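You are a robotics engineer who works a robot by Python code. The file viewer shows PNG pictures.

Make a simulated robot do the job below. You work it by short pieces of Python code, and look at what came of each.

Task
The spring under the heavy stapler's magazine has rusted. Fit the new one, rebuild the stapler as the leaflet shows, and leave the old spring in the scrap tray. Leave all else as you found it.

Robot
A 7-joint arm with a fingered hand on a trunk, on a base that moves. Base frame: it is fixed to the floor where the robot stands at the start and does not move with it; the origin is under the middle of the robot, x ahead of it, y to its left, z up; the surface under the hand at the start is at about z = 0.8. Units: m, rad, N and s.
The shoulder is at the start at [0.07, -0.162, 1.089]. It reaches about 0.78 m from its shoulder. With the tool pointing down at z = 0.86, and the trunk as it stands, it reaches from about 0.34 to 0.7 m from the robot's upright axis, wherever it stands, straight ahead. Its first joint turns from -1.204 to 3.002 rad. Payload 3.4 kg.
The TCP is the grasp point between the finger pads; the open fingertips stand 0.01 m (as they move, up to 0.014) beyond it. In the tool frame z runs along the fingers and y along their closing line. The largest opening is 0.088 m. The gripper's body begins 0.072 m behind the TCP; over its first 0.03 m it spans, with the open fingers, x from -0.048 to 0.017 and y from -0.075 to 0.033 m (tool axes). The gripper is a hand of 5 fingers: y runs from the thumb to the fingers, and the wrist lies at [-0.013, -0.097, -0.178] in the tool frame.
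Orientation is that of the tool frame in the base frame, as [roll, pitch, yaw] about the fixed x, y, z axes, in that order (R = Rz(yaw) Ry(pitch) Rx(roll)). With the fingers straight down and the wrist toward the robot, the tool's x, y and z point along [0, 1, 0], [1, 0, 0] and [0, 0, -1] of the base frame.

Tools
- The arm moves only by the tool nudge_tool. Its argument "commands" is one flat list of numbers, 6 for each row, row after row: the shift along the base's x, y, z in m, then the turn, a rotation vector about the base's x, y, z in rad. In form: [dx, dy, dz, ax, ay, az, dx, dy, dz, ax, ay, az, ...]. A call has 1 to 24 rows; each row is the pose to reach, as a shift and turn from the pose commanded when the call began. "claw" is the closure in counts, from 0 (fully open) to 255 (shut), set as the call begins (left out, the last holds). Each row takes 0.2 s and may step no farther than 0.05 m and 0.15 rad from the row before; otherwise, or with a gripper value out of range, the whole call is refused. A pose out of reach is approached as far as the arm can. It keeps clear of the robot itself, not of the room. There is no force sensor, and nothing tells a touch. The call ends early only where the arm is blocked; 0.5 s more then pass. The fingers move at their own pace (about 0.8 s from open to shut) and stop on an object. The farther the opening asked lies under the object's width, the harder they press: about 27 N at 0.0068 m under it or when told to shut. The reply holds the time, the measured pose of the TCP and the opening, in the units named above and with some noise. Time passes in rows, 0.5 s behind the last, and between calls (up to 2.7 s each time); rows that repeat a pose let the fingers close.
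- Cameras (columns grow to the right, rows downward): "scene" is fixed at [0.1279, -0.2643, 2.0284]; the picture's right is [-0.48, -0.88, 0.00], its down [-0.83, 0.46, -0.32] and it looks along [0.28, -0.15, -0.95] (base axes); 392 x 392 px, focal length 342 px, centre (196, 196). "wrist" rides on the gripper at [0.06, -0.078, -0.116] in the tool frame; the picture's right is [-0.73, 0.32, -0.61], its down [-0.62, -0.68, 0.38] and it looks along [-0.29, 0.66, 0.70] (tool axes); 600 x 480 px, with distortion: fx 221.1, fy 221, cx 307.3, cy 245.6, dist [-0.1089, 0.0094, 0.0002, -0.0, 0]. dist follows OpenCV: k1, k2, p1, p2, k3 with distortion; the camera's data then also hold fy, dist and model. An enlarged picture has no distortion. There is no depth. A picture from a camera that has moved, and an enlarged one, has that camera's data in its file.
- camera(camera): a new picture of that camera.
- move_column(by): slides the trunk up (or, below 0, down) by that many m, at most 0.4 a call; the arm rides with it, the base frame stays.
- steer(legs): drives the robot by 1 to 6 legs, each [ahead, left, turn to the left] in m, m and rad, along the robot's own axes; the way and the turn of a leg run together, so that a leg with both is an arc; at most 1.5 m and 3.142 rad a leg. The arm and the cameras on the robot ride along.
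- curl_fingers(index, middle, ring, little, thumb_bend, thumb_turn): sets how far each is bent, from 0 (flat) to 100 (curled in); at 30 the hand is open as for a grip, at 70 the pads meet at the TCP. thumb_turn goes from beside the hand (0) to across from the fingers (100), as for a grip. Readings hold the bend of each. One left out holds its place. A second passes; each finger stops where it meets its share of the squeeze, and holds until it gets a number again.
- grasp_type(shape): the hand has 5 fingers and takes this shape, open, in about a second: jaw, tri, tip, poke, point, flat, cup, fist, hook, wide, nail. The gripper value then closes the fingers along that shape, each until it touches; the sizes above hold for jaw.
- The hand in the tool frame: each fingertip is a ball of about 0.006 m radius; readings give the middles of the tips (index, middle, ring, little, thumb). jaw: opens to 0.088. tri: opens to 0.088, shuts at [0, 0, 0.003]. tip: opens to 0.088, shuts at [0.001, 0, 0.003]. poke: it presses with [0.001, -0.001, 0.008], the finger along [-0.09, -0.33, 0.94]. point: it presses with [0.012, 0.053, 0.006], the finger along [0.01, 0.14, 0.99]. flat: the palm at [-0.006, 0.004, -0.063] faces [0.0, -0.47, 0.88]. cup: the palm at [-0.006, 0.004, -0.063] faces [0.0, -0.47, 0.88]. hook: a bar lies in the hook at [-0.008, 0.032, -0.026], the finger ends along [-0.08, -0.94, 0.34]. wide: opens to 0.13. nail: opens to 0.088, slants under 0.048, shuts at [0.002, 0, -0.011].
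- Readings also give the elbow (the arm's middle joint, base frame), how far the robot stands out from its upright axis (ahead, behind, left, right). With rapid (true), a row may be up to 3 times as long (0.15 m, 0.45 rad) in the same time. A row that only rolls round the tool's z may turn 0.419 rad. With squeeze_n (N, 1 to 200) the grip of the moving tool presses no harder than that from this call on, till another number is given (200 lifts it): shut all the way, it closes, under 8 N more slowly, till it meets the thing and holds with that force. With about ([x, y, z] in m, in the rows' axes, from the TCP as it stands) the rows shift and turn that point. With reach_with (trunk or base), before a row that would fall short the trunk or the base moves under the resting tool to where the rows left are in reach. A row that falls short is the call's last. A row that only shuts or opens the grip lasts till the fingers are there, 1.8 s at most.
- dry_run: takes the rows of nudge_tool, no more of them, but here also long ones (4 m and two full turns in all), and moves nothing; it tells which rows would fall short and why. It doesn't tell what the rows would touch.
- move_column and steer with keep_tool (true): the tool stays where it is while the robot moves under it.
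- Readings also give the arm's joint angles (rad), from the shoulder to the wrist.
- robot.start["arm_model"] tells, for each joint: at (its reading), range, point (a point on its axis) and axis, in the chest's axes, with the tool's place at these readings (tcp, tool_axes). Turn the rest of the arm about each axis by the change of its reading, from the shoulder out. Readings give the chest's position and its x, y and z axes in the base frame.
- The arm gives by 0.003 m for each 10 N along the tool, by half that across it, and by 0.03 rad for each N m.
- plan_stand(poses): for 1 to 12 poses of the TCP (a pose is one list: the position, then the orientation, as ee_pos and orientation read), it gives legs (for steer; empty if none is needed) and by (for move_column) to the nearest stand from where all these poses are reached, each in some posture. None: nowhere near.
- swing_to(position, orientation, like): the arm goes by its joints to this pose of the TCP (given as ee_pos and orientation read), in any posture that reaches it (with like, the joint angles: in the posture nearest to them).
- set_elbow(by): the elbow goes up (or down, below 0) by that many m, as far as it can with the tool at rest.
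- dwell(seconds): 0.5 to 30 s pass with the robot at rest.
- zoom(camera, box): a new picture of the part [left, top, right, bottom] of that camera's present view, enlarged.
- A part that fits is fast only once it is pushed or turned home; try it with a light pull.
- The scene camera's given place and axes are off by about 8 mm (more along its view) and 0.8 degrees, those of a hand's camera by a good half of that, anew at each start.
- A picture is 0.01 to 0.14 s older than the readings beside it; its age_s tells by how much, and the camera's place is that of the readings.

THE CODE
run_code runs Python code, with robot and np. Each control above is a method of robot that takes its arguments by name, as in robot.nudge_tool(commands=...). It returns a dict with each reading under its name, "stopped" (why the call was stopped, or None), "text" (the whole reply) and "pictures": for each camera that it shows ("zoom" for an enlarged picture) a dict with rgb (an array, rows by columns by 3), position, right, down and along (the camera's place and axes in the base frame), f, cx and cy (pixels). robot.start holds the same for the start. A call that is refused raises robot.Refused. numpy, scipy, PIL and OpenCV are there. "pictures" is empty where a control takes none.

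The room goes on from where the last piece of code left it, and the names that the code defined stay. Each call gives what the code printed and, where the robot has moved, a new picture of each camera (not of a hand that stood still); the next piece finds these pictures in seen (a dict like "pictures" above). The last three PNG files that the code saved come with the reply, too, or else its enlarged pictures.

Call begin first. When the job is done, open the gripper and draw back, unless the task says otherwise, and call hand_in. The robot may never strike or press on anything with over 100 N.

Request:
begin()

```text
The code runs in /workdir/runs/start0.
time_s: 0.0
ee_pos: [0.3777, -0.3953, 1.1307]
orientation: [-3.141, 0.0, 1.57]
grip_width: 0.0878
shape: jaw
bend: [30.0, 30.0, 30.0, 30.0, 30.0, 97.0]
fingertips: [[0.0056, 0.0492, 0.0022], [-0.0079, 0.0498, 0.0024], [-0.0231, 0.0501, -0.0004], [-0.0361, 0.0477, -0.017], [0.0, -0.0489, 0.0009]]
joint angles: [0.26, 2.564, -0.424, 1.852, -0.48, 0.733, 2.871]
elbow: [0.0292, -0.3402, 1.3363]
trunk travel left (down, up): [-0.575, 0.365]
robot x, y, heading: [-0.0018, -0.0007, -0.003]
stands out: [0.443, 0.261, 0.261, 0.452]
chest position: [-0.0003, -0.0024, 1.0894]
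chest axes: [[1.0, 0.0, 0.0002], [0.0, 1.0, 0.0021], [-0.0002, -0.0021, 1.0]]
at 0 s; pictures: scene, wrist
```

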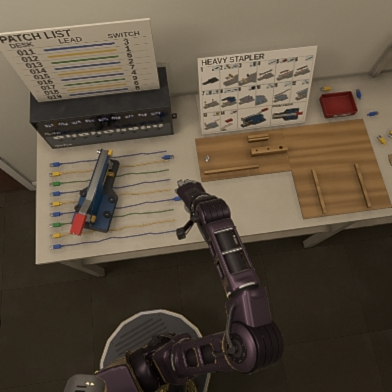

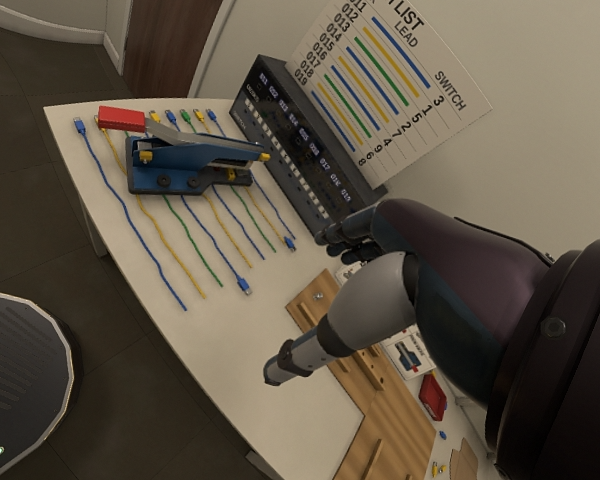

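```python
from PIL import Image
import json
print({k:v for k,v in robot.start.items() if k not in('pictures','text')})
def save(p,name): Image.fromarray(p['rgb']).save(name)
r=robot.zoom(camera='scene',box=[190,35,325,145]); p=r['pictures']['zoom']; print({k:v for k,v in p.items() if k!='rgb'},p['rgb'].shape); save(p,'a.png')
r=robot.zoom(camera='scene',box=[40,135,150,245]); save(r['pictures']['zoom'],'b.png')
r=robot.zoom(camera='scene',box=[190,110,310,200]); save(r['pictures']['zoom'],'c.png')
```

```text
{'stopped': None, 'time_s': 0.0, 'ee_pos': [0.3777, -0.3953, 1.1307], 'orientation': [-3.141, 0.0, 1.57], 'grip_width': 0.0878, 'shape': 'jaw', 'bend': [30.0, 30.0, 30.0, 30.0, 30.0, 97.0], 'fingertips': [[0.0056, 0.0492, 0.0022], [-0.0079, 0.0498, 0.0024], [-0.0231, 0.0501, -0.0004], [-0.0361, 0.0477, -0.017], [0.0, -0.0489, 0.0009]], 'joint angles': [0.26, 2.564, -0.424, 1.852, -0.48, 0.733, 2.871], 'elbow': [0.0292, -0.3402, 1.3363], 'trunk travel left (down, up)': [-0.575, 0.365], 'robot x, y, heading': [-0.0018, -0.0007, -0.003], 'stands out': [0.443, 0.261, 0.261, 0.452], 'chest position': [-0.0003, -0.0024, 1.0894], 'chest axes': [[1.0, 0.0, 0.0002], [0.0, 1.0, 0.0021], [-0.0002, -0.0021, 1.0]], 'arm_model': {'at': [0.26093, 2.56337, -0.42412, 1.85092, -0.48031, 0.73251, 2.87072], 'range': [[-1.15192, 2.96706], [-0.40143, 2.56563], [-2.56563, 2.56563], [0.03491, 2.51327], [-2.86234, 2.86234], [-1.41372, 1.41372], [-3.00197, 3.00197]], 'point': [[0.0702, -0.0928, 0.0002], [0.0702, -0.1594, 0.0003], [0.0502, -0.2098, 0.0754], [0.0303, -0.3375, 0.2512], [0.1121, -0.3702, 0.2563], [0.2828, -0.4022, 0.2197], [0.3159, -0.4024, 0.1757]], 'axis': [[0.0, -1.0, 0.0021], [-0.9662, -0.0005, -0.2578], [-0.2159, -0.5448, 0.8103], [0.2692, 0.7645, 0.5857], [0.9617, -0.1804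, -0.2064], [0.2146, 0.9639, 0.1573], [0.6009, -0.0033, -0.7993]], 'slides': [False, False, False, False, False, False, False], 'tcp': [0.3795, -0.3904, 0.0417], 'tool_axes': [[0.0008, 1.0, -0.0036], [1.0, -0.0008, -0.0011], [-0.0011, -0.0036, -1.0]]}}
{'position': array([ 0.1279, -0.2643,  2.0284]), 'right': array([-0.4837, -0.8752,  0.    ]), 'down': array([-0.8303,  0.4589, -0.3164]), 'along': array([ 0.2769, -0.1531, -0.9486]), 'f': 993.5, 'cx': 17.4, 'cy': 503.8, 'age_s': 0.035} (392, 392, 3)
at 0 s; pictures: a.png, b.png, c.png
```

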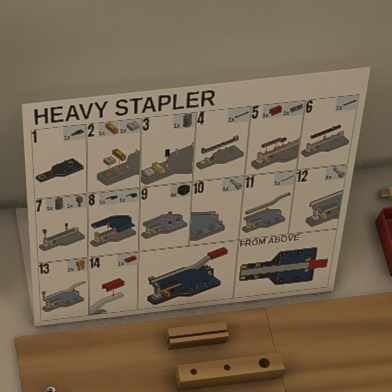

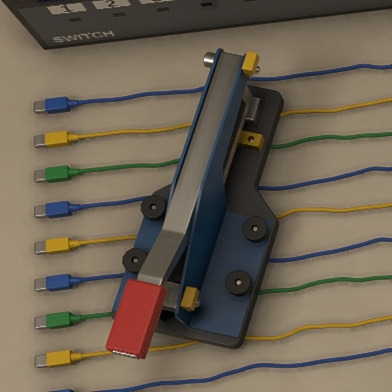

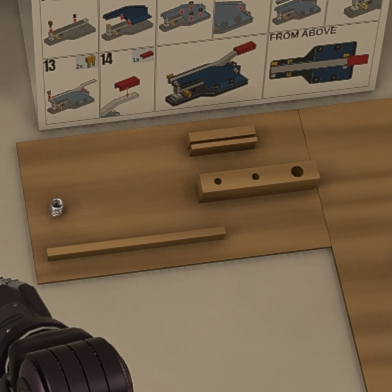

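```python
def zs(cam,box,name,scale=2):
    r=robot.zoom(camera=cam,box=[float(b) for b in box]); p=r['pictures']['zoom']
    im=Image.fromarray(p['rgb']); im=im.resize((int(im.width*scale),int(im.height*scale)),Image.BICUBIC); im.save(name); return p
zs('scene',[196,62,258,124],'a.png',2.5)
zs('scene',[250,55,315,120],'b.png',2.5)
zs('scene',[200,90,262,140],'c.png',2.5)
```

```text
at 0 s; pictures: a.png, b.png, c.png
```

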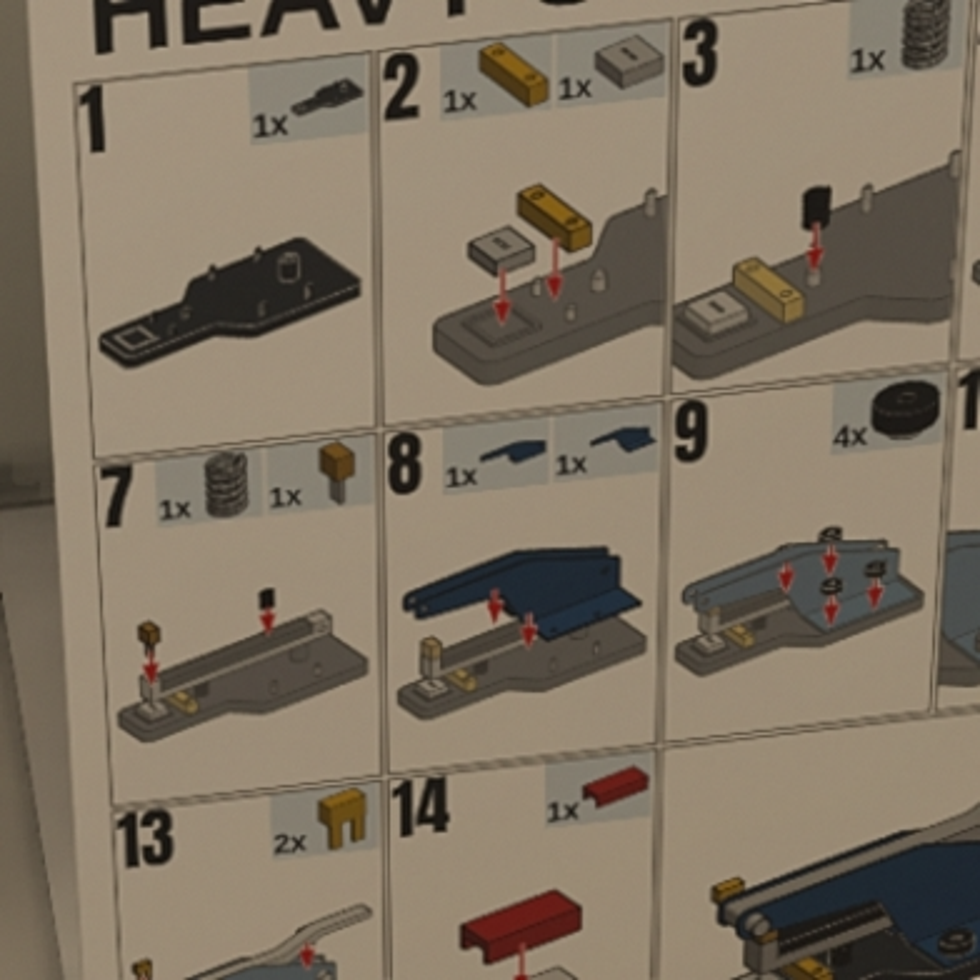

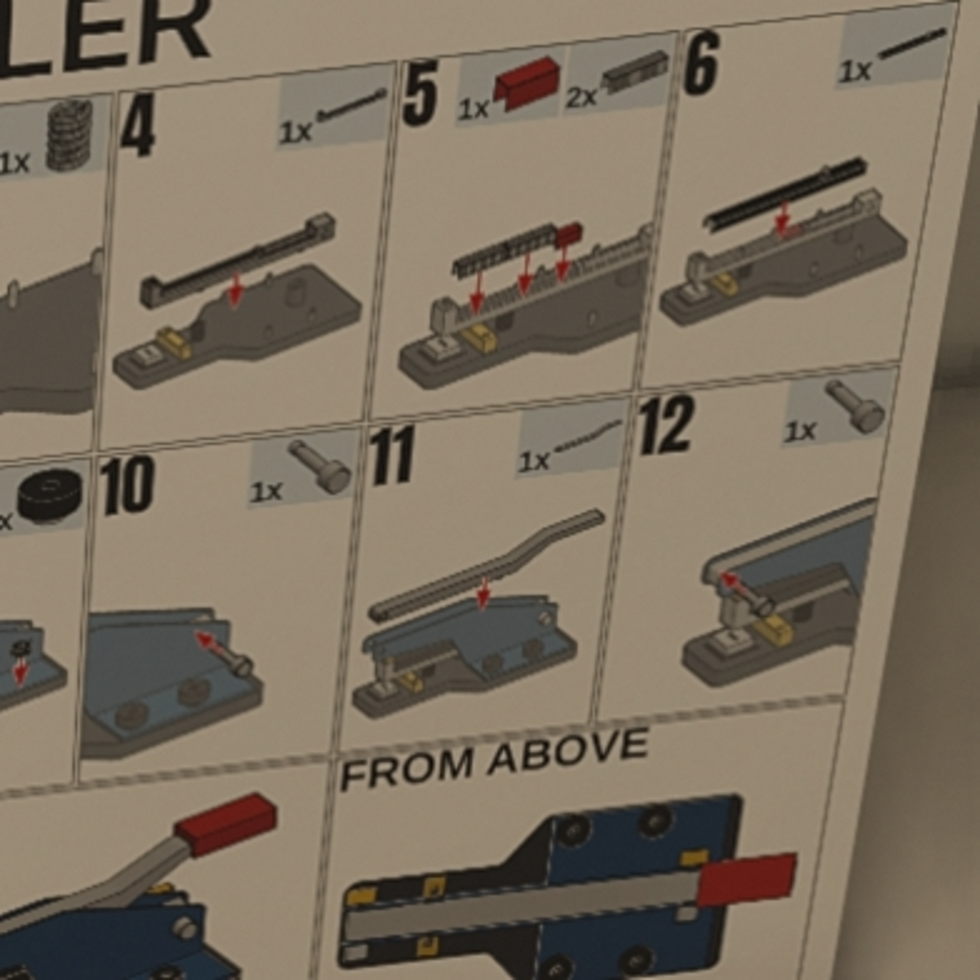

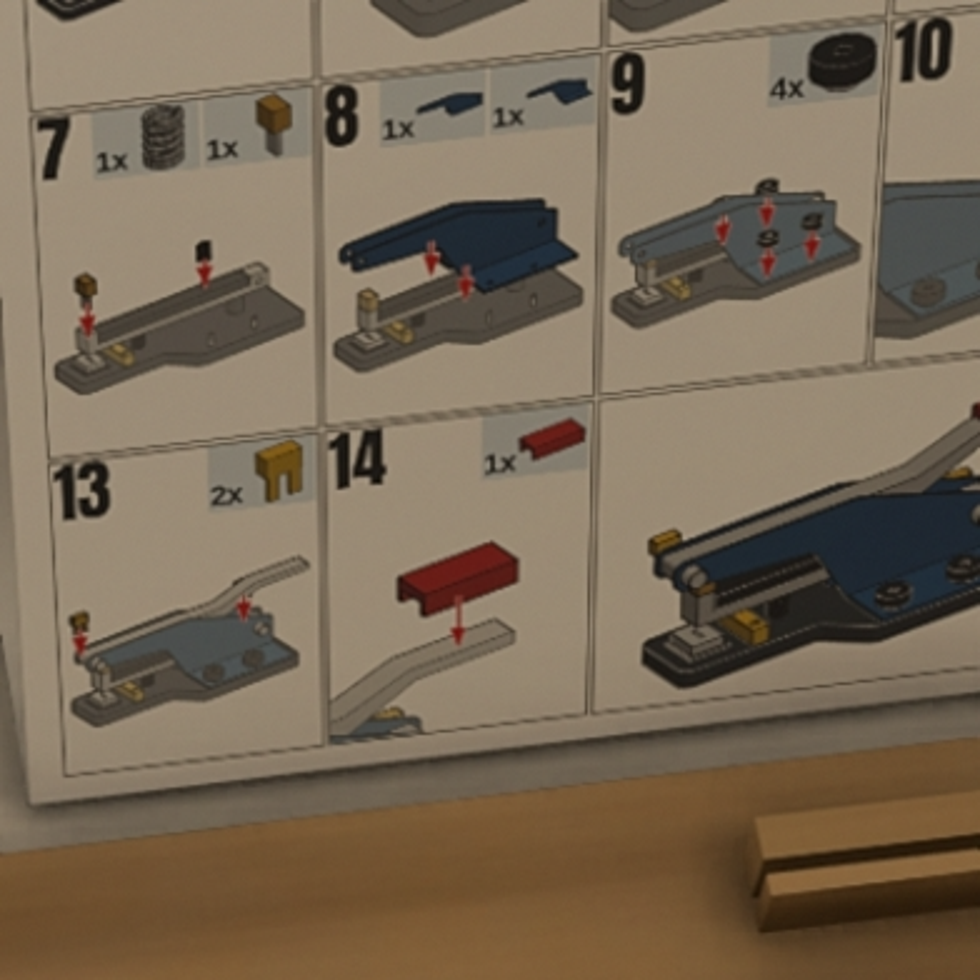

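```python
zs('scene',[60,140,125,205],'a.png',2.5)
zs('scene',[60,180,125,245],'b.png',2.5)
zs('scene',[270,75,392,230],'c.png',2.5)
```

```text
at 0 s; pictures: a.png, b.png, c.png
```

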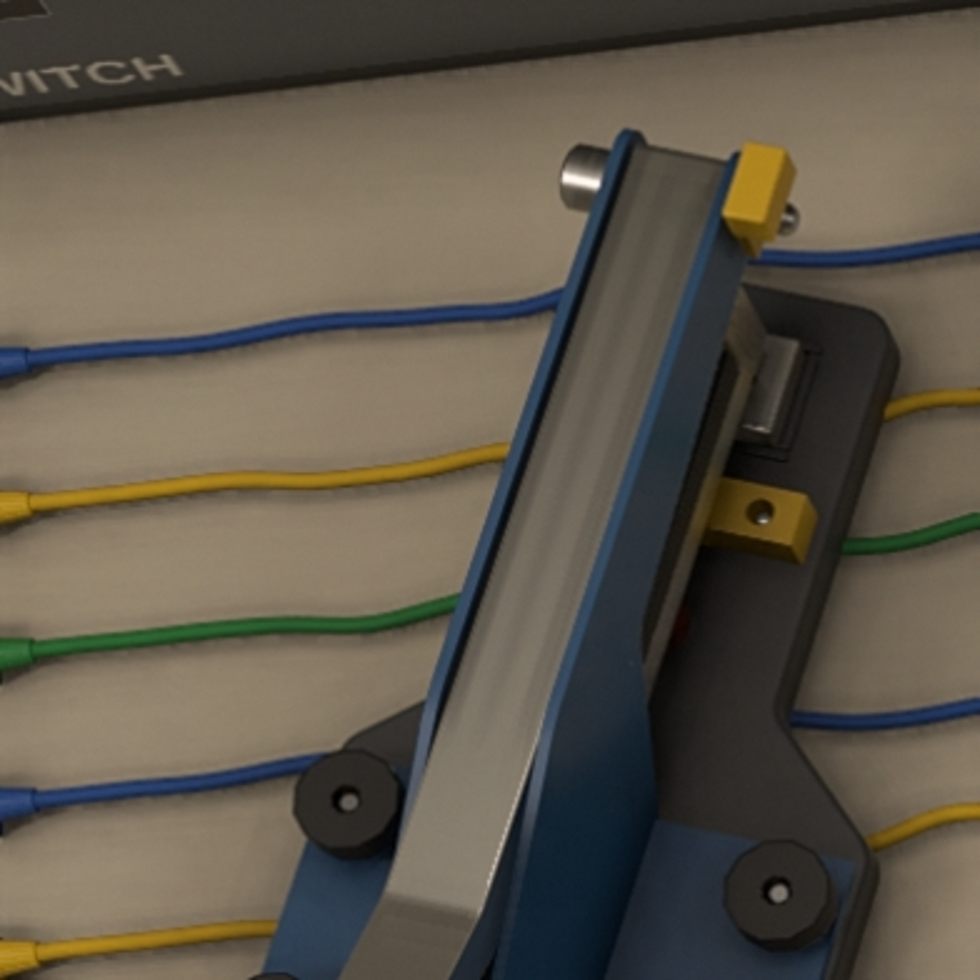

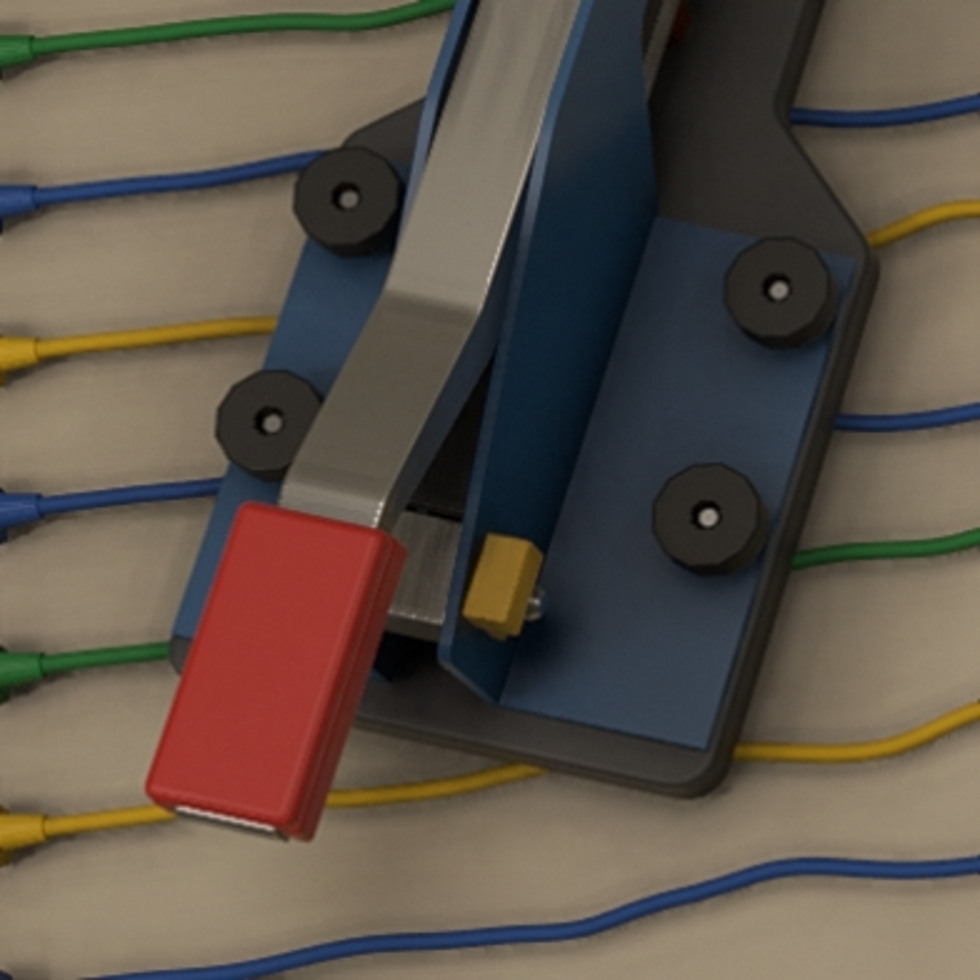

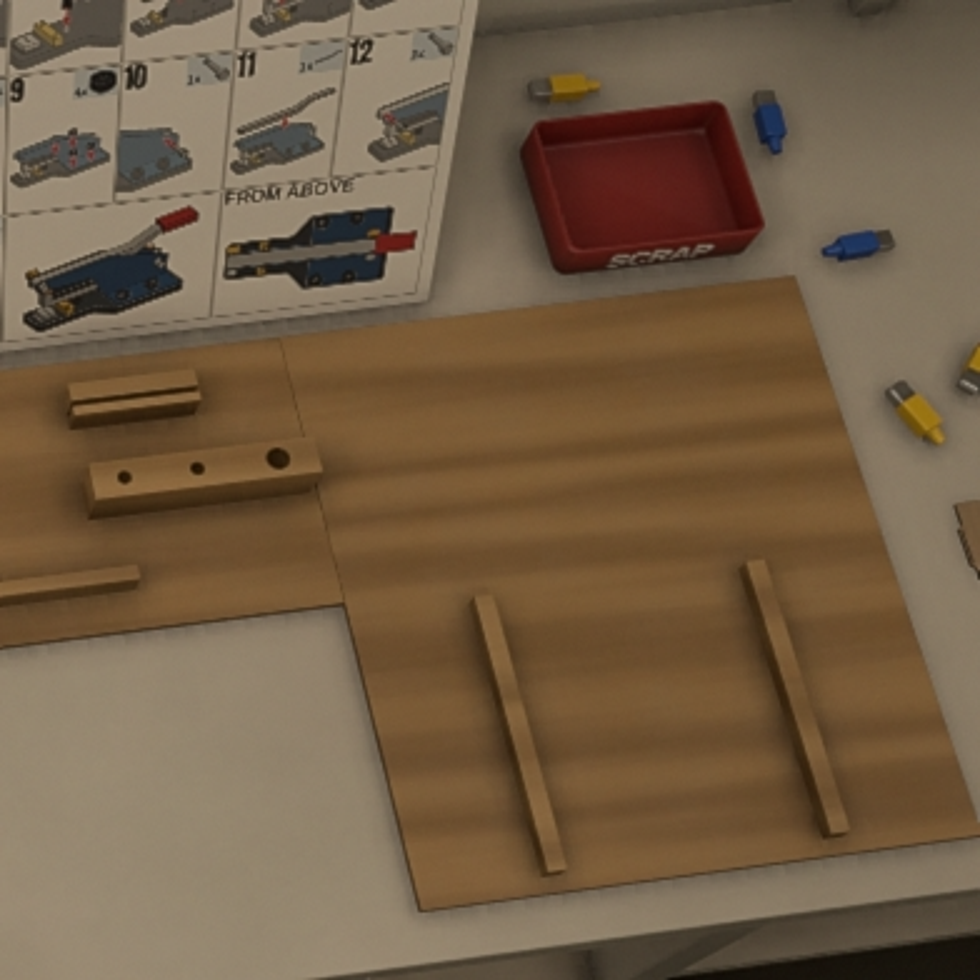

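```python
p=zs('wrist',[90,80,280,220],'a.png',2); print({k:v for k,v in p.items() if k!='rgb'},p['rgb'].shape)
zs('scene',[235,95,310,135],'b.png',2.5)
zs('scene',[195,125,295,185],'c.png',2.5)
```

```text
{'position': array([ 0.3009, -0.3338,  1.2448]), 'right': array([ 0.3217, -0.7275,  0.6059]), 'down': array([-0.683 , -0.6216, -0.3836]), 'along': array([ 0.6557, -0.2904, -0.697 ]), 'f': 534.9, 'cx': 666.2, 'cy': 524.6, 'age_s': 0.032} (479, 600, 3)
at 0 s; pictures: a.png, b.png, c.png
```

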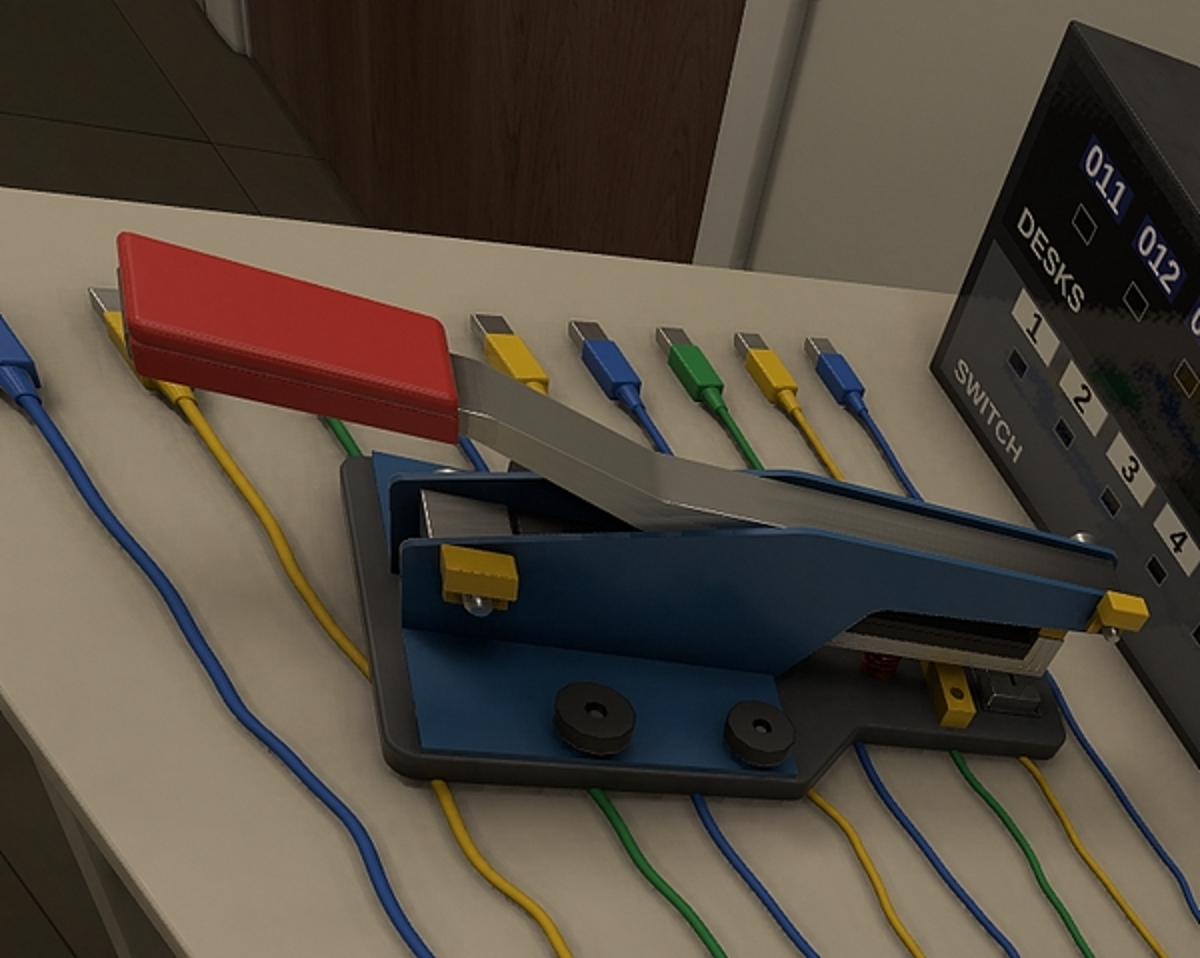

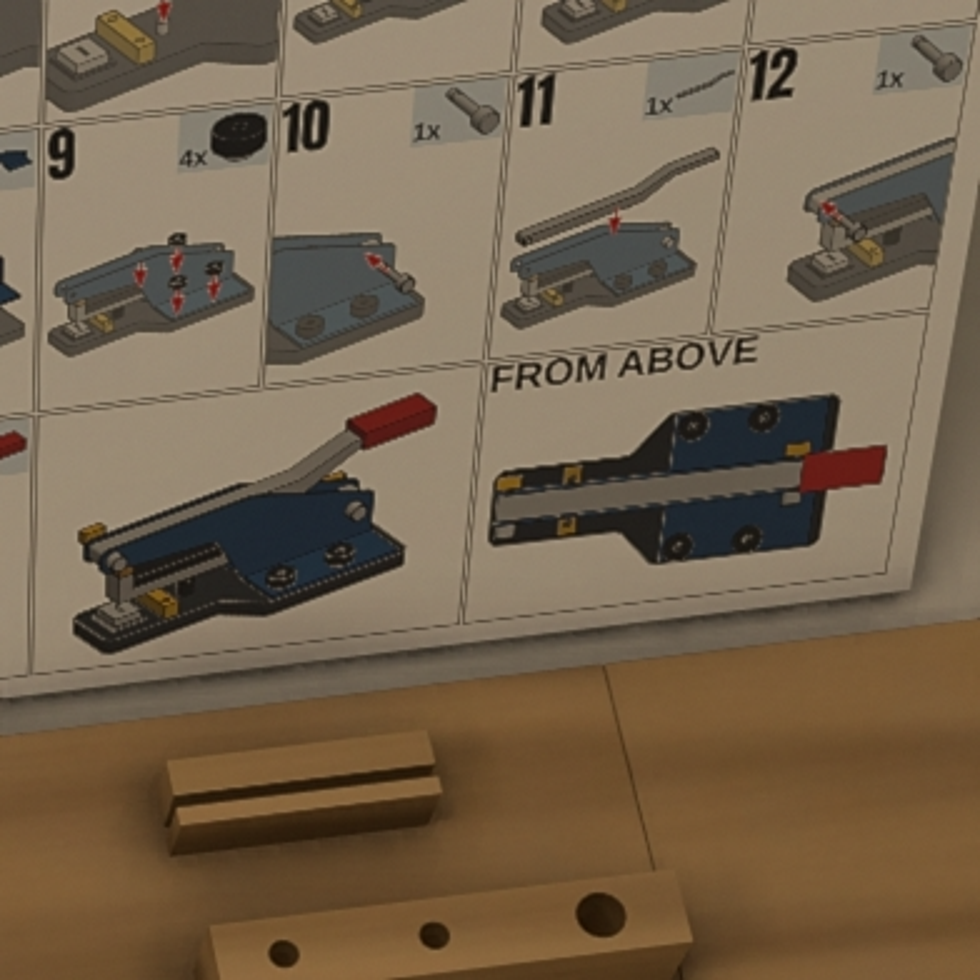

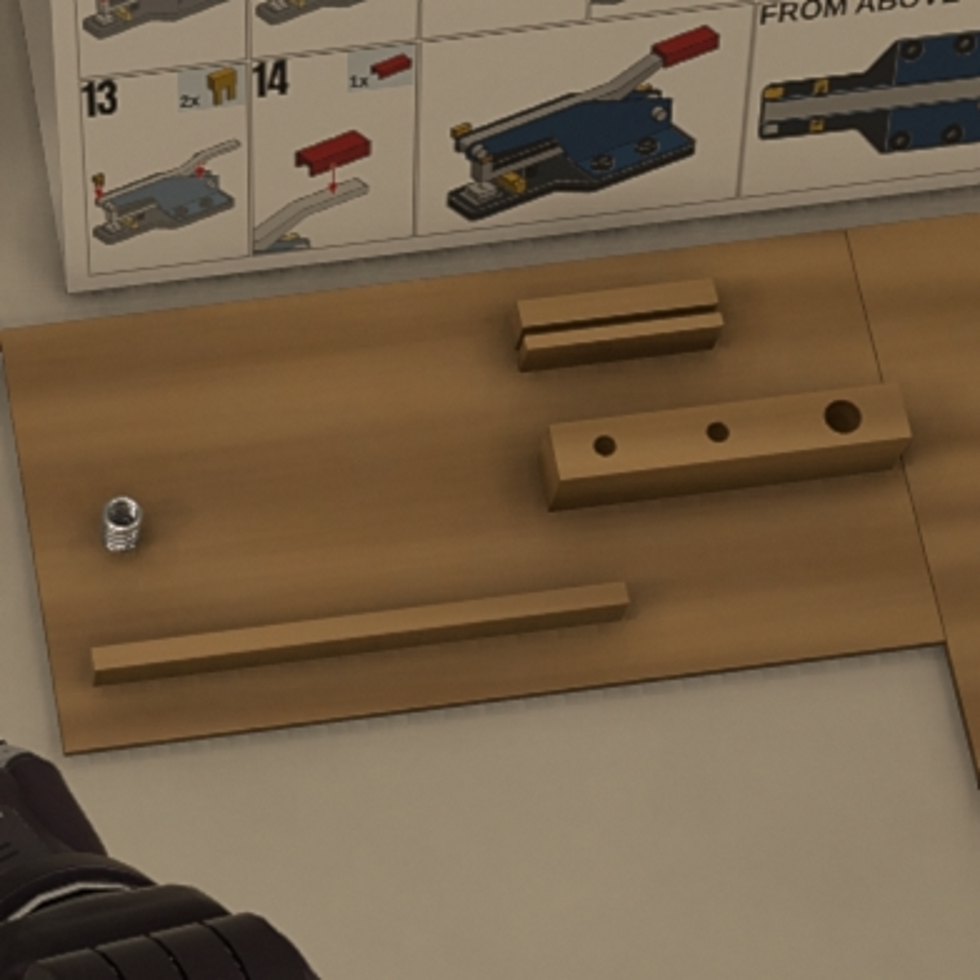

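```python
from scipy.spatial.transform import Rotation as Rot
import cv2, time
np.set_printoptions(precision=4,suppress=True,linewidth=160)
S0=robot.start['pictures']['scene']; W0=robot.start['pictures']['wrist']
print({k:v for k,v in W0.items() if k!='rgb'})
def ray(p,u,v):
    if p.get('dist') is not None:
        K=np.array([[p['f'],0,p['cx']],[0,p.get('fy',p['f']),p['cy']],[0,0,1]])
        x,y=cv2.undistortPointsIter(np.array([[[u,v]]],float),K,np.array(p['dist'],float),None,None,(3,100,1e-9))[0,0]
    else: x,y=(u-p['cx'])/p['f'],(v-p['cy'])/p['f']
    d=x*np.array(p['right'])+y*np.array(p['down'])+np.array(p['along']); return np.array(p['position']),d/np.linalg.norm(d)
def onz(p,u,v,z):
    o,d=ray(p,u,v); return o+d*(z-o[2])/d[2]
def tri(rays):
    A=np.zeros((3,3));b=np.zeros(3)
    for o,d in rays:
        M=np.eye(3)-np.outer(d,d);A+=M;b+=M@o
    x=np.linalg.solve(A,b); return x,[round(float(np.linalg.norm(np.cross(x-o,d))),4) for o,d in rays]
for n,(u,v) in dict(tabFL=(36,264),tabFR=(392,219),spring=(207,160),tray=(338,104),b1=(202,181),b2=(303,218),b3=(391,207),b4=(369,119),b5=(195,138),baseRR=(108,233),baseF=(119,161),rail=(230,171),holes=(268,151),slot=(258,138),sw=(50,150),sw2=(173,134),lf=(202,134),lf2=(306,122)).items(): print(n,onz(S0,u,v,0.8))
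print(tri([ray(S0,110,156),ray(W0,265,157)]))
print(tri([ray(S0,92.7,218.7),ray(W0,146,155)]))
print(tri([ray(S0,111.7,199.3),ray(W0,193,182)]))
print(tri([ray(S0,107,214.4),ray(W0,164,180)]))
```

```text
{'position': array([ 0.3009, -0.3338,  1.2448]), 'right': array([ 0.3217, -0.7275,  0.6059]), 'down': array([-0.683 , -0.6216, -0.3836]), 'along': array([ 0.6557, -0.2904, -0.697 ]), 'f': 221.1, 'cx': 307.3, 'cy': 245.6, 'fy': 221.0, 'dist': array([-0.1089,  0.0094,  0.0002, -0.    ,  0.    ]), 'model': 'radial', 'age_s': 0.032}
tabFL [0.5385 0.1575 0.8   ]
tabFR [ 0.057  -1.0541  0.8   ]
spring [ 0.5959 -0.5723  0.8   ]
tray [ 0.5538 -1.1742  0.8   ]
b1 [ 0.5285 -0.5121  0.8   ]
b2 [ 0.2195 -0.7679  0.8   ]
b3 [ 0.0953 -1.0805  0.8   ]
b4 [ 0.4348 -1.2427  0.8   ]
b5 [ 0.7031 -0.5777  0.8   ]
baseRR [ 0.5173 -0.1123  0.8   ]
baseF [ 0.7589 -0.2685  0.8   ]
rail [ 0.5122 -0.6274  0.8   ]
holes [ 0.513  -0.8028  0.8   ]
slot [ 0.5808 -0.7988  0.8   ]
sw [ 0.9344 -0.0493  0.8   ]
sw2 [ 0.7617 -0.5088  0.8   ]
lf [ 0.7052 -0.6111  0.8   ]
lf2 [ 0.5479 -1.0091  0.8   ]
(array([ 0.7393, -0.2639,  0.9105]), [0.0162, 0.0162])
(array([ 0.5917, -0.0917,  0.8206]), [0.0065, 0.0065])
(array([ 0.6373, -0.1841,  0.7923]), [0.0085, 0.0085])
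(array([ 0.5944, -0.1415,  0.7863]), [0.0074, 0.0074])
at 0 s; pictures: none, as the robot has not moved
```

```python
L=[]
t=time.time()
for i in range(6):
    r=robot.dwell(seconds=0.5); L.append(r['ee_pos']+r['orientation']+r['robot x, y, heading']+[r['grip_width']])
print(time.time()-t); print(np.array(L)); print(r['text'])
t=time.time()
for i in range(4):
    r=robot.camera(camera='wrist'); p=r['pictures']['wrist']; print(p['position'],p['along'],r.get('ee_pos'))
print(time.time()-t); print(r.keys())
print(robot.dry_run(commands=[0.1,0.1,0,0,0,0]))
```

```text
1.5863263607025146
[[ 0.3779 -0.3957  1.1304 -3.141  -0.002   1.57   -0.0018 -0.0007 -0.003   0.0878]
 [ 0.3779 -0.3956  1.1304 -3.141  -0.002   1.57   -0.0018 -0.0007 -0.003   0.0878]
 [ 0.3779 -0.3956  1.1304 -3.141  -0.002   1.57   -0.0018 -0.0007 -0.003   0.0878]
 [ 0.3779 -0.3956  1.1304 -3.141  -0.002   1.57   -0.0018 -0.0007 -0.003   0.0878]
 [ 0.3779 -0.3956  1.1304 -3.141  -0.002   1.57   -0.0018 -0.0007 -0.003   0.0878]
 [ 0.3779 -0.3956  1.1304 -3.141  -0.002   1.57   -0.0018 -0.0007 -0.003   0.0878]]
time_s: 3.1
ee_pos: [0.3779, -0.3956, 1.1304]
orientation: [-3.141, -0.002, 1.57]
grip_width: 0.0878
shape: jaw
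bend: [30.0, 30.0, 30.0, 30.0, 30.0, 97.0]
fingertips: [[0.0056, 0.0492, 0.0022], [-0.0079, 0.0498, 0.0024], [-0.0231, 0.0501, -0.0004], [-0.0361, 0.0477, -0.017], [0.0, -0.0489, 0.0009]]
joint angles: [0.26, 2.562, -0.424, 1.85, -0.48, 0.733, 2.869]
elbow: [0.0311, -0.3408, 1.3374]
trunk travel left (down, up): [-0.575, 0.365]
robot x, y, heading: [-0.0018, -0.0007, -0.003]
stands out: [0.443, 0.261, 0.261, 0.452]
chest position: [-0.0003, -0.0024, 1.0894]
chest axes: [[1.0, 0.0, 0.0002], [0.0, 1.0, 0.0021], [-0.0002, -0.0021, 1.0]]
[ 0.3011 -0.3343  1.2445] [ 0.6558 -0.2896 -0.6972] None
[ 0.3011 -0.3343  1.2445] [ 0.6558 -0.2896 -0.6972] None
[ 0.3011 -0.3343  1.2445] [ 0.6558 -0.2896 -0.6972] None
[ 0.3011 -0.3343  1.2445] [ 0.6558 -0.2896 -0.6972] None
2.328702211380005
dict_keys(['stopped', 'text', 'taken', 'pictures'])
{'stopped': None, 'text': 'would fall short: row 1 (row 1: joint 2, 7 at its end (1 is at the shoulder); short by 0.095 m and 0.0 rad; another posture of the arm reaches the last pose; with reach_with the robot looks for a place from which the rows are in reach)\nfingertips at the last pose, as now bent (base frame): [[0.528, -0.289, 1.127], [0.529, -0.303, 1.126], [0.529, -0.317, 1.129], [0.527, -0.33, 1.145], [0.429, -0.294, 1.128]]', 'would fall short': 'row 1 (row 1: joint 2, 7 at its end (1 is at the shoulder); short by 0.095 m and 0.0 rad; another posture of the arm reaches the last pose; with reach_with the robot looks for a place from which the rows are in reach)', 'fingertips at the last pose, as now bent (base frame)': [[0.528, -0.289, 1.127], [0.529, -0.303, 1.126], [0.529, -0.317, 1.129], [0.527, -0.33, 1.145], [0.429, -0.294, 1.128]], 'pictures': {}}
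at 3 s; pictures: scene, wrist
```

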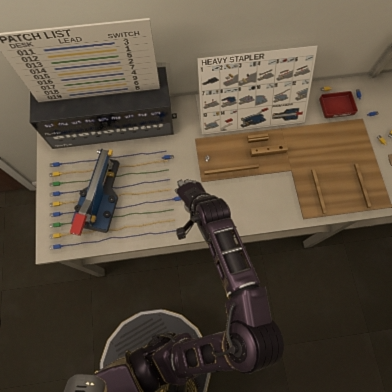

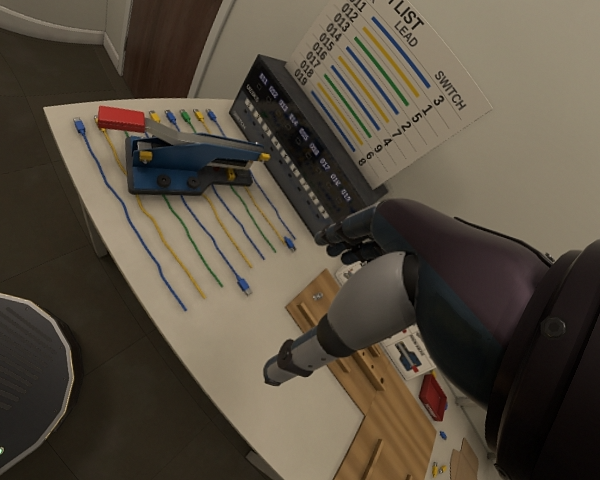

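```python
AM=robot.start['arm_model']
Q0=np.array(AM['at']);QR=np.array(AM['range']);PT=np.array(AM['point']);AX=np.array(AM['axis']);AX=AX/np.linalg.norm(AX,axis=1)[:,None]
T0p=np.array(AM['tcp']);T0R=Rot.from_matrix(np.array(AM['tool_axes']).T).as_matrix()
def fk(q,allp=False):
    R=np.eye(3);t=np.zeros(3);pts=[];axs=[]
    for i in range(7):
        pts.append(R@PT[i]+t);axs.append(R@AX[i])
        Ri=Rot.from_rotvec(AX[i]*(q[i]-Q0[i])).as_matrix()
        t=t+R@(PT[i]-Ri@PT[i]);R=R@Ri
    if allp: return R@T0p+t,R@T0R,np.array(pts),np.array(axs)
    return R@T0p+t,R@T0R
ST={'r':r}
def upd(r):
    if 'ee_pos' in r: ST['r']=r
    if r.get('stopped'): print('STOPPED:',r['stopped'])
    return r
def pose():
    r=ST['r']; return np.array(r['ee_pos']),Rot.from_euler('xyz',r['orientation']).as_matrix()
upd(robot.dwell(seconds=0.5))
ims=[]
for sh in ['tip','nail','tri']:
    r=upd(robot.grasp_type(shape=sh)); print(sh,r['bend'],r['grip_width'],r['fingertips'])
    for c in [128,180,220,255]:
        r=upd(robot.nudge_tool(commands=[0]*6,claw=c)); print(c,r['bend'],r['grip_width'],r['fingertips'])
        if c==180: ims.append(robot.zoom(camera='wrist',box=[200,170,450,370])['pictures']['zoom']['rgb'])
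print(r['text'],r['pictures'].keys())
Image.fromarray(np.hstack(ims)).save('a.png')
```

```text
tip [31.0, 92.0, 91.0, 92.0, 33.0, 97.0] 0.0859 [[0.0011, 0.0482, 0.0016], [-0.0074, -0.0032, -0.0375], [-0.0211, -0.006, -0.041], [-0.0311, -0.0077, -0.0453], [0.0, -0.0489, 0.0009]]
128 [50.0, 93.0, 95.0, 96.0, 52.0, 100.0] 0.0421 [[-0.0003, 0.0277, 0.0029], [-0.0079, -0.0034, -0.0394], [-0.0209, -0.0055, -0.0465], [-0.0308, -0.0073, -0.052], [-0.0006, -0.0286, 0.0034]]
180 [58.0, 93.0, 95.0, 96.0, 59.0, 100.0] 0.023 [[-0.0006, 0.0174, 0.0036], [-0.0067, -0.0032, -0.0399], [-0.0213, -0.0058, -0.0453], [-0.0308, -0.0073, -0.052], [0.0005, -0.0189, 0.0016]]
220 [65.0, 93.0, 95.0, 96.0, 66.0, 100.0] 0.0107 [[0.0008, 0.0109, 0.0034], [-0.0067, -0.0032, -0.0399], [-0.0211, -0.0058, -0.0467], [-0.0308, -0.0073, -0.052], [-0.0008, -0.0116, 0.0013]]
255 [70.0, 94.0, 96.0, 96.0, 70.0, 100.0] 0.0001 [[0.001, 0.0039, 0.0028], [-0.0067, -0.0032, -0.0399], [-0.0211, -0.0058, -0.0467], [-0.0308, -0.0073, -0.052], [0.0003, -0.0039, 0.004]]
nail [34.0, 93.0, 96.0, 97.0, 33.0, 100.0] 0.0783 [[-0.0008, 0.044, 0.0031], [-0.0067, -0.0032, -0.0399], [-0.0211, -0.0058, -0.0467], [-0.0297, -0.0074, -0.0526], [-0.0017, -0.0434, 0.0033]]
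128 [57.0, 93.0, 95.0, 96.0, 38.0, 100.0] 0.0434 [[0.0008, 0.0278, -0.0102], [-0.0066, -0.0032, -0.0389], [-0.0203, -0.0058, -0.0456], [-0.0311, -0.0066, -0.0518], [0.0013, -0.028, -0.0107]]
180 [70.0, 93.0, 95.0, 96.0, 50.0, 100.0] 0.025 [[0.0022, 0.0198, -0.0098], [-0.0067, -0.003, -0.0397], [-0.0209, -0.0058, -0.0474], [-0.0311, -0.0066, -0.0518], [0.0009, -0.0191, -0.0116]]
220 [73.0, 93.0, 95.0, 96.0, 50.0, 100.0] 0.0116 [[0.0015, 0.0107, -0.011], [-0.0067, -0.003, -0.0397], [-0.0211, -0.0058, -0.0462], [-0.0311, -0.0066, -0.0518], [0.0021, -0.012, -0.0119]]
255 [76.0, 93.0, 95.0, 96.0, 55.0, 100.0] 0.0 [[0.0035, 0.0027, -0.0101], [-0.0067, -0.003, -0.0397], [-0.0215, -0.0064, -0.047], [-0.0311, -0.0063, -0.0528], [0.002, -0.0051, -0.0114]]
tri [34.0, 34.0, 96.0, 97.0, 35.0, 99.0] 0.0802 [[0.0056, 0.0424, 0.0045], [-0.0075, 0.0456, 0.0037], [-0.0215, -0.0064, -0.047], [-0.0297, -0.0071, -0.0534], [0.0, -0.0472, 0.0017]]
128 [50.0, 49.0, 95.0, 96.0, 51.0, 100.0] 0.042 [[0.0071, 0.0277, 0.0031], [-0.0065, 0.0281, 0.0047], [-0.0213, -0.0064, -0.0459], [-0.0315, -0.0066, -0.0522], [-0.0004, -0.0269, 0.0018]]
180 [58.0, 59.0, 95.0, 96.0, 60.0, 100.0] 0.023 [[0.007, 0.0188, 0.0039], [-0.0069, 0.0178, 0.0034], [-0.0213, -0.0064, -0.0459], [-0.0315, -0.0066, -0.0522], [-0.0001, -0.0189, 0.0031]]
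220 [68.0, 67.0, 96.0, 97.0, 65.0, 100.0] 0.0113 [[0.0067, 0.0095, 0.0022], [-0.0062, 0.01, 0.0022], [-0.0217, -0.0047, -0.0474], [-0.0315, -0.0066, -0.0522], [0.0019, -0.0061, 0.0007]]
255 [71.0, 71.0, 95.0, 96.0, 70.0, 100.0] 0.0 [[0.0066, 0.0018, 0.0033], [-0.0077, 0.002, 0.003], [-0.0217, -0.0047, -0.0474], [-0.0302, -0.0066, -0.0515], [-0.0003, -0.0039, 0.0011]]
time_s: 22.1
ee_pos: [0.3777, -0.3936, 1.1297]
orientation: [-3.141, -0.002, 1.57]
grip_width: 0.0
shape: tri
bend: [71.0, 71.0, 95.0, 96.0, 70.0, 100.0]
fingertips: [[0.0066, 0.0018, 0.0033], [-0.0077, 0.002, 0.003], [-0.0217, -0.0047, -0.0474], [-0.0302, -0.0066, -0.0515], [-0.0003, -0.0039, 0.0011]]
joint angles: [0.26, 2.564, -0.422, 1.852, -0.478, 0.733, 2.871]
elbow: [0.0326, -0.3406, 1.3385]
joints allow a turn about the tool's z of: [0.0, -1.047]
trunk travel left (down, up): [-0.575, 0.365]
robot x, y, heading: [-0.0018, -0.0007, -0.003]
stands out: [0.417, 0.261, 0.261, 0.451]
chest position: [-0.0003, -0.0024, 1.0894]
chest axes: [[1.0, 0.0, 0.0002], [0.0, 1.0, 0.0021], [-0.0002, -0.0021, 1.0]] dict_keys([])
at 22 s; pictures: scene, wrist, a.png
```

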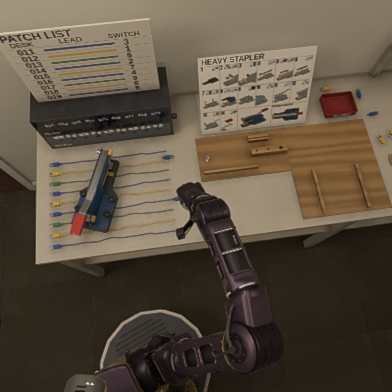

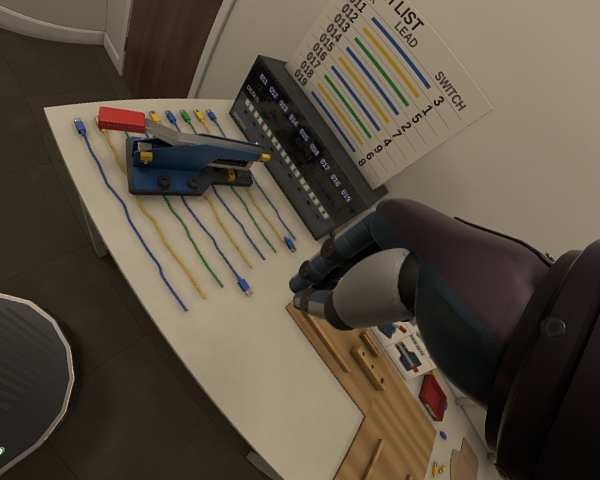

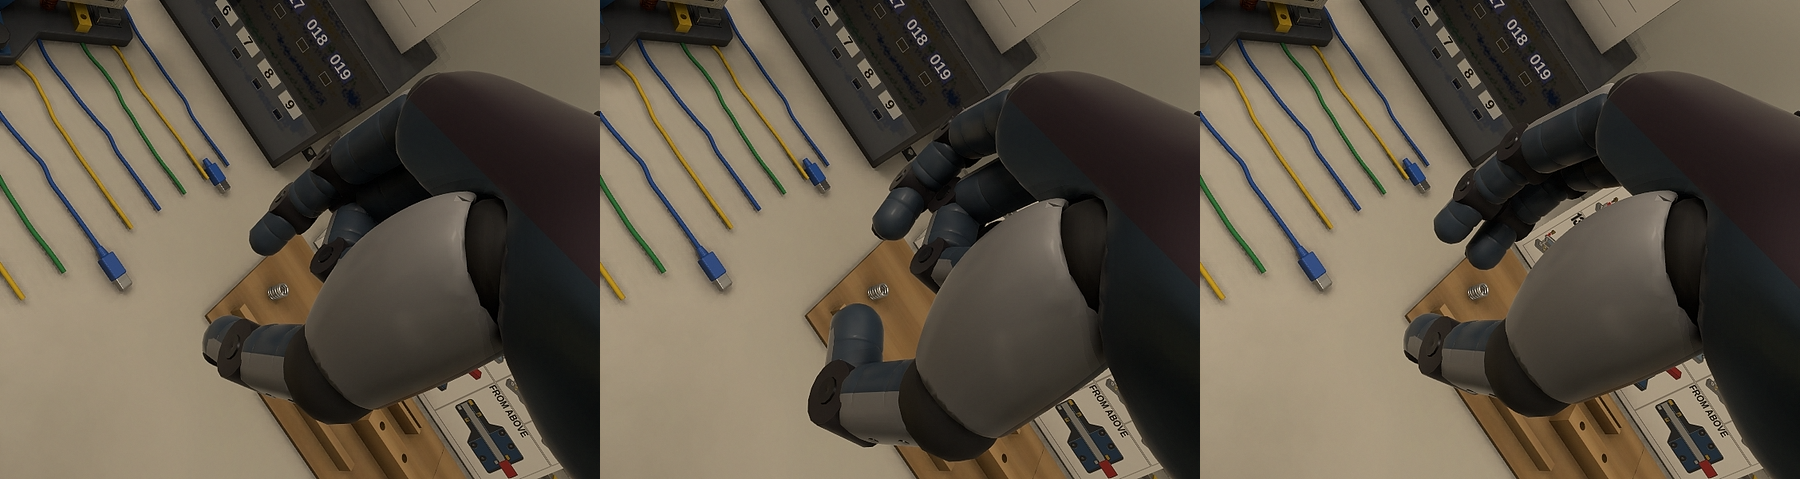

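```python
from scipy.optimize import least_squares
def Rz(a): return Rot.from_rotvec([0,0,a]).as_matrix()
RD=np.array([[0,1,0],[1,0,0],[0,0,-1.]])  # columns: tool x,y,z
def Rdown(psi): return Rz(psi)@RD
def chest():
    r=ST['r']; return np.array(r['chest position']),Rot.from_matrix(np.array(r['chest axes']).T).as_matrix()
def _rod(a,t):
    K=np.array([[0,-a[2],a[1]],[a[2],0,-a[0]],[-a[1],a[0],0]]); return np.eye(3)+np.sin(t)*K+(1-np.cos(t))*K@K
def fk(q,allp=False):
    R=np.eye(3);t=np.zeros(3);pts=[];axs=[]
    for i in range(7):
        pts.append(R@PT[i]+t);axs.append(R@AX[i])
        Ri=_rod(AX[i],q[i]-Q0[i]); t=t+R@(PT[i]-Ri@PT[i]);R=R@Ri
    if allp: return R@T0p+t,R@T0R,np.array(pts),np.array(axs)
    return R@T0p+t,R@T0R
QM=QR.mean(1);QH=(QR[:,1]-QR[:,0])/2
def ik(p,R,q0,ch=None,it=60):
    cp,cR=ch or chest(); p=cR.T@(p-cp);R=cR.T@R;q=np.array(q0,float)
    for k in range(it):
        fp,fR,pts,axs=fk(q,True)
        e=np.r_[p-fp,0.3*cv2.Rodrigues(R@fR.T)[0].ravel()]
        J=np.vstack([np.cross(axs,fp-pts).T,0.3*axs.T])
        Jp=J.T@np.linalg.inv(J@J.T+1e-4*np.eye(6))
        g=-((q-QM)/QH)**5*(0.3 if k<it-10 else 0)
        dq=Jp@e+(np.eye(7)-Jp@J)@g
        m=np.abs(dq).max()
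        if m>0.3:dq*=0.3/m
        q=np.clip(q+dq,QR[:,0],QR[:,1])
    return q,np.linalg.norm(e),np.min(np.r_[q-QR[:,0],QR[:,1]-q])
qn=np.array(ST['r']['joint angles'])
for h in [1.09,1.2,1.3,1.4]:
  for (bx,by) in [(0.1,0.0),(0.15,0.15)]:
    ch=(np.array([bx,by,h]),Rz(-0.378)); out=[]
    for psi in range(-130,130,20):
        q,e,m=ik(np.array([0.63,-0.15,0.87]),Rdown(np.radians(psi)),[0.5,1.5,0,1.3,0,0,1.5],ch)
        out.append('%d:%s'%(psi,'%.2f'%m if e<2e-3 else '--'))
    print(h,bx,by,' '.join(out))
```

```text
1.09 0.1 0.0 -130:-- -110:-- -90:-- -70:-- -50:-- -30:-- -10:-- 10:-- 30:-- 50:-- 70:-- 90:-- 110:--
1.09 0.15 0.15 -130:-- -110:-- -90:-- -70:-- -50:-- -30:-- -10:-- 10:0.01 30:-- 50:-- 70:-- 90:-- 110:--
1.2 0.1 0.0 -130:-- -110:-- -90:-- -70:-- -50:-- -30:-- -10:-- 10:-- 30:-- 50:-- 70:-- 90:-- 110:--
1.2 0.15 0.15 -130:-- -110:-- -90:-- -70:-- -50:-- -30:-- -10:-- 10:-- 30:-- 50:-- 70:-- 90:-- 110:--
1.3 0.1 0.0 -130:-- -110:-- -90:-- -70:-- -50:-- -30:-- -10:-- 10:-- 30:-- 50:-- 70:-- 90:-- 110:--
1.3 0.15 0.15 -130:-- -110:-- -90:-- -70:-- -50:-- -30:-- -10:-- 10:-- 30:-- 50:-- 70:-- 90:-- 110:--
1.4 0.1 0.0 -130:-- -110:-- -90:-- -70:-- -50:-- -30:0.25 -10:0.36 10:0.41 30:0.34 50:-- 70:-- 90:-- 110:--
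1.4 0.15 0.15 -130:-- -110:-- -90:-- -70:0.28 -50:0.40 -30:0.60 -10:0.75 10:0.79 30:0.57 50:-- 70:-- 90:-- 110:--
at 22 s; pictures: none, as the robot has not moved
```

```python
cp,cR=chest(); fp,fR=fk(qn); print(cp+cR@fp,pose()[0]); print(cR@fR); 
rng=np.random.default_rng(0)
def ikm(p,R,ch=None,n=8):
    best=None
    for k in range(n):
        q0=QM+QH*rng.uniform(-0.7,0.7,7)
        q,e,m=ik(p,R,q0,ch,it=40)
        if e<2e-3 and (best is None or m>best[2]): best=(q,e,m)
    return best
t=time.time()
for h in [1.09,1.25,1.4]:
  for (bx,by) in [(0.1,0.0)]:
    ch=(np.array([bx,by,h]),Rz(-0.378)); out=[]
    for psi in range(-130,130,30):
        b=ikm(np.array([0.63,-0.15,0.87]),Rdown(np.radians(psi)),ch)
        print(h,psi,b)
print(time.time()-t)
```

```text
[ 0.3794 -0.3917  1.1304] [ 0.3777 -0.3936  1.1297]
[[-0.0008  1.     -0.0016]
 [ 1.      0.0008  0.0002]
 [ 0.0002 -0.0016 -1.    ]]
1.09 -130 None
1.09 -100 None
1.09 -70 (array([ 1.888 , -0.171 , -2.233 ,  1.2722,  1.5729, -1.3842,  2.2282]), np.float64(3.152427400121712e-16), np.float64(0.029546297977488756))
1.09 -40 (array([ 1.8353,  0.0507, -2.0785,  1.5409,  1.2023, -1.2565,  1.9363]), np.float64(2.2887833992611187e-16), np.float64(0.15720309547663125))
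1.09 -10 (array([ 1.7305,  0.255 , -1.9318,  1.6553,  1.0234, -1.0542,  1.4375]), np.float64(2.2887833992611187e-16), np.float64(0.35950750814283516))
1.09 20 (array([ 1.5794,  0.3845, -1.729 ,  1.5995, -1.9464,  0.863 , -2.4876]), np.float64(4.3405540753420105e-16), np.float64(0.5143621251591646))
1.09 50 (array([ 1.4423,  0.3719, -1.5098,  1.3827,  1.6323, -0.937 , -0.3032]), np.float64(2.8441001681421824e-16), np.float64(0.47675388906665883))
1.09 80 None
1.09 110 None
1.25 -130 None
1.25 -100 None
1.25 -70 (array([ 1.4031, -0.2063, -2.1874,  0.9688, -1.9559,  1.3521, -0.8943]), np.float64(2.482534153247273e-16), np.float64(0.06161481586391693))
1.25 -40 (array([ 1.4176, -0.009 , -2.12  ,  1.2831, -2.2789,  1.1732, -1.1449]), np.float64(3.188872858294072e-16), np.float64(0.24055607828061487))
1.25 -10 (array([ 1.3218,  0.195 , -1.9373,  1.4068, -2.4897,  0.9402, -1.6596]), np.float64(1.6653345369377348e-16), np.float64(0.37268125171123057))
1.25 20 (array([ 1.316 ,  0.2794, -1.9073,  1.3472, -2.2074,  0.5737, -2.3957]), np.float64(5.074414582634863e-16), np.float64(0.6062219951767855))
1.25 50 (array([ 0.9963,  0.2424, -1.2444,  1.1033, -1.7963,  0.8951,  2.5521]), np.float64(2.2887833992611187e-16), np.float64(0.4498984715908745))
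1.25 80 (array([ 1.1593,  0.0469, -1.4474,  0.5916, -1.2156,  1.1289,  1.6839]), np.float64(4.839349969133127e-16), np.float64(0.28484118085019494))
1.25 110 None
1.4 -130 None
1.4 -100 None
1.4 -70 None
1.4 -40 (array([ 0.7977, -0.2433, -1.4285,  0.4008,  0.1487, -0.8599,  1.5699]), np.float64(2.7465484807755698e-11), np.float64(0.15817409410870567))
1.4 -10 (array([ 0.8214, -0.0097, -1.5439,  0.7216,  0.3188, -0.6352,  1.1448]), np.float64(3.6821932062951477e-16), np.float64(0.39171759495687714))
1.4 20 (array([ 0.7733,  0.0011, -1.2342,  0.5972,  0.9623, -0.448 , -0.1797]), np.float64(4.7894600688451985e-14), np.float64(0.40248478344357463))
1.4 50 None
1.4 80 None
1.4 110 None
4.122427225112915
at 22 s; pictures: none, as the robot has not moved
```

```python
TH=-0.378
def T2W(x,y,z=0): return Rz(TH)@np.array([x,y,z])
def sweep(p,ch,psi0,q0):
    q,e,m=ik(p,Rdown(np.radians(psi0)),q0,ch,it=50)
    if e>2e-3: return None
    res={psi0:(q,m)}
    for sg in (1,-1):
        qq=q
        for k in range(1,14):
            ps=psi0+sg*10*k
            q2,e,m=ik(p,Rdown(np.radians(ps)),qq,ch,it=18)
            if e>2e-3 or m<0.08: break
            res[ps]=(q2,m);qq=q2
    return res
t=time.time()
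qs=[1.3,0.3,-1.8,1.4,0.9,-0.8,1.0]
for h in [1.1,1.2,1.3]:
  for yT in [0.0,0.15,0.3,0.45]:
   for hd in [TH]:
    c=T2W(0.14,yT);ch=(np.array([c[0],c[1],h]),Rz(hd)); out=[]
    for p in [[0.55,-0.08,0.87],[0.63,-0.15,0.83],[0.75,-0.25,0.88]]:
        s=sweep(np.array(p),ch,0,qs)
        out.append(None if s is None else (min(s),max(s),round(float(fk(s[0][0],True)[2][3][2]+h),2)))
    print(h,yT,out)
print(time.time()-t)
```

```text
1.1 0.0 [(-40, 120, 1.17), (-50, 100, 1.08), (-50, 50, 1.07)]
1.1 0.15 [(-20, 120, 1.13), (-40, 100, 1.05), (-60, 50, 1.07)]
1.1 0.3 [(0, 100, 1.07), (-40, 80, 1.05), (-70, 30, 1.06)]
1.1 0.45 [(-40, 60, 1.1), (-60, 50, 1.06), None]
1.2 0.0 [(0, 130, 1.15), (-20, 100, 1.07), (-50, 40, 1.1)]
1.2 0.15 [(0, 130, 1.1), (-20, 100, 1.07), (-70, 40, 1.1)]
1.2 0.3 [(-20, 110, 1.11), (-40, 80, 1.09), (-80, 20, 1.11)]
1.2 0.45 [(-50, 80, 1.17), (-70, 50, 1.12), None]
1.3 0.0 [(0, 120, 1.09), (-30, 80, 1.08), (-20, 0, 1.16)]
1.3 0.15 [(-10, 130, 1.1), (-40, 90, 1.1), (-70, 20, 1.15)]
1.3 0.3 [(-30, 120, 1.16), (-60, 80, 1.14), (-80, 0, 1.16)]
1.3 0.45 [(-60, 90, 1.22), (-90, 40, 1.21), None]
4.121830940246582
at 22 s; pictures: none, as the robot has not moved
```

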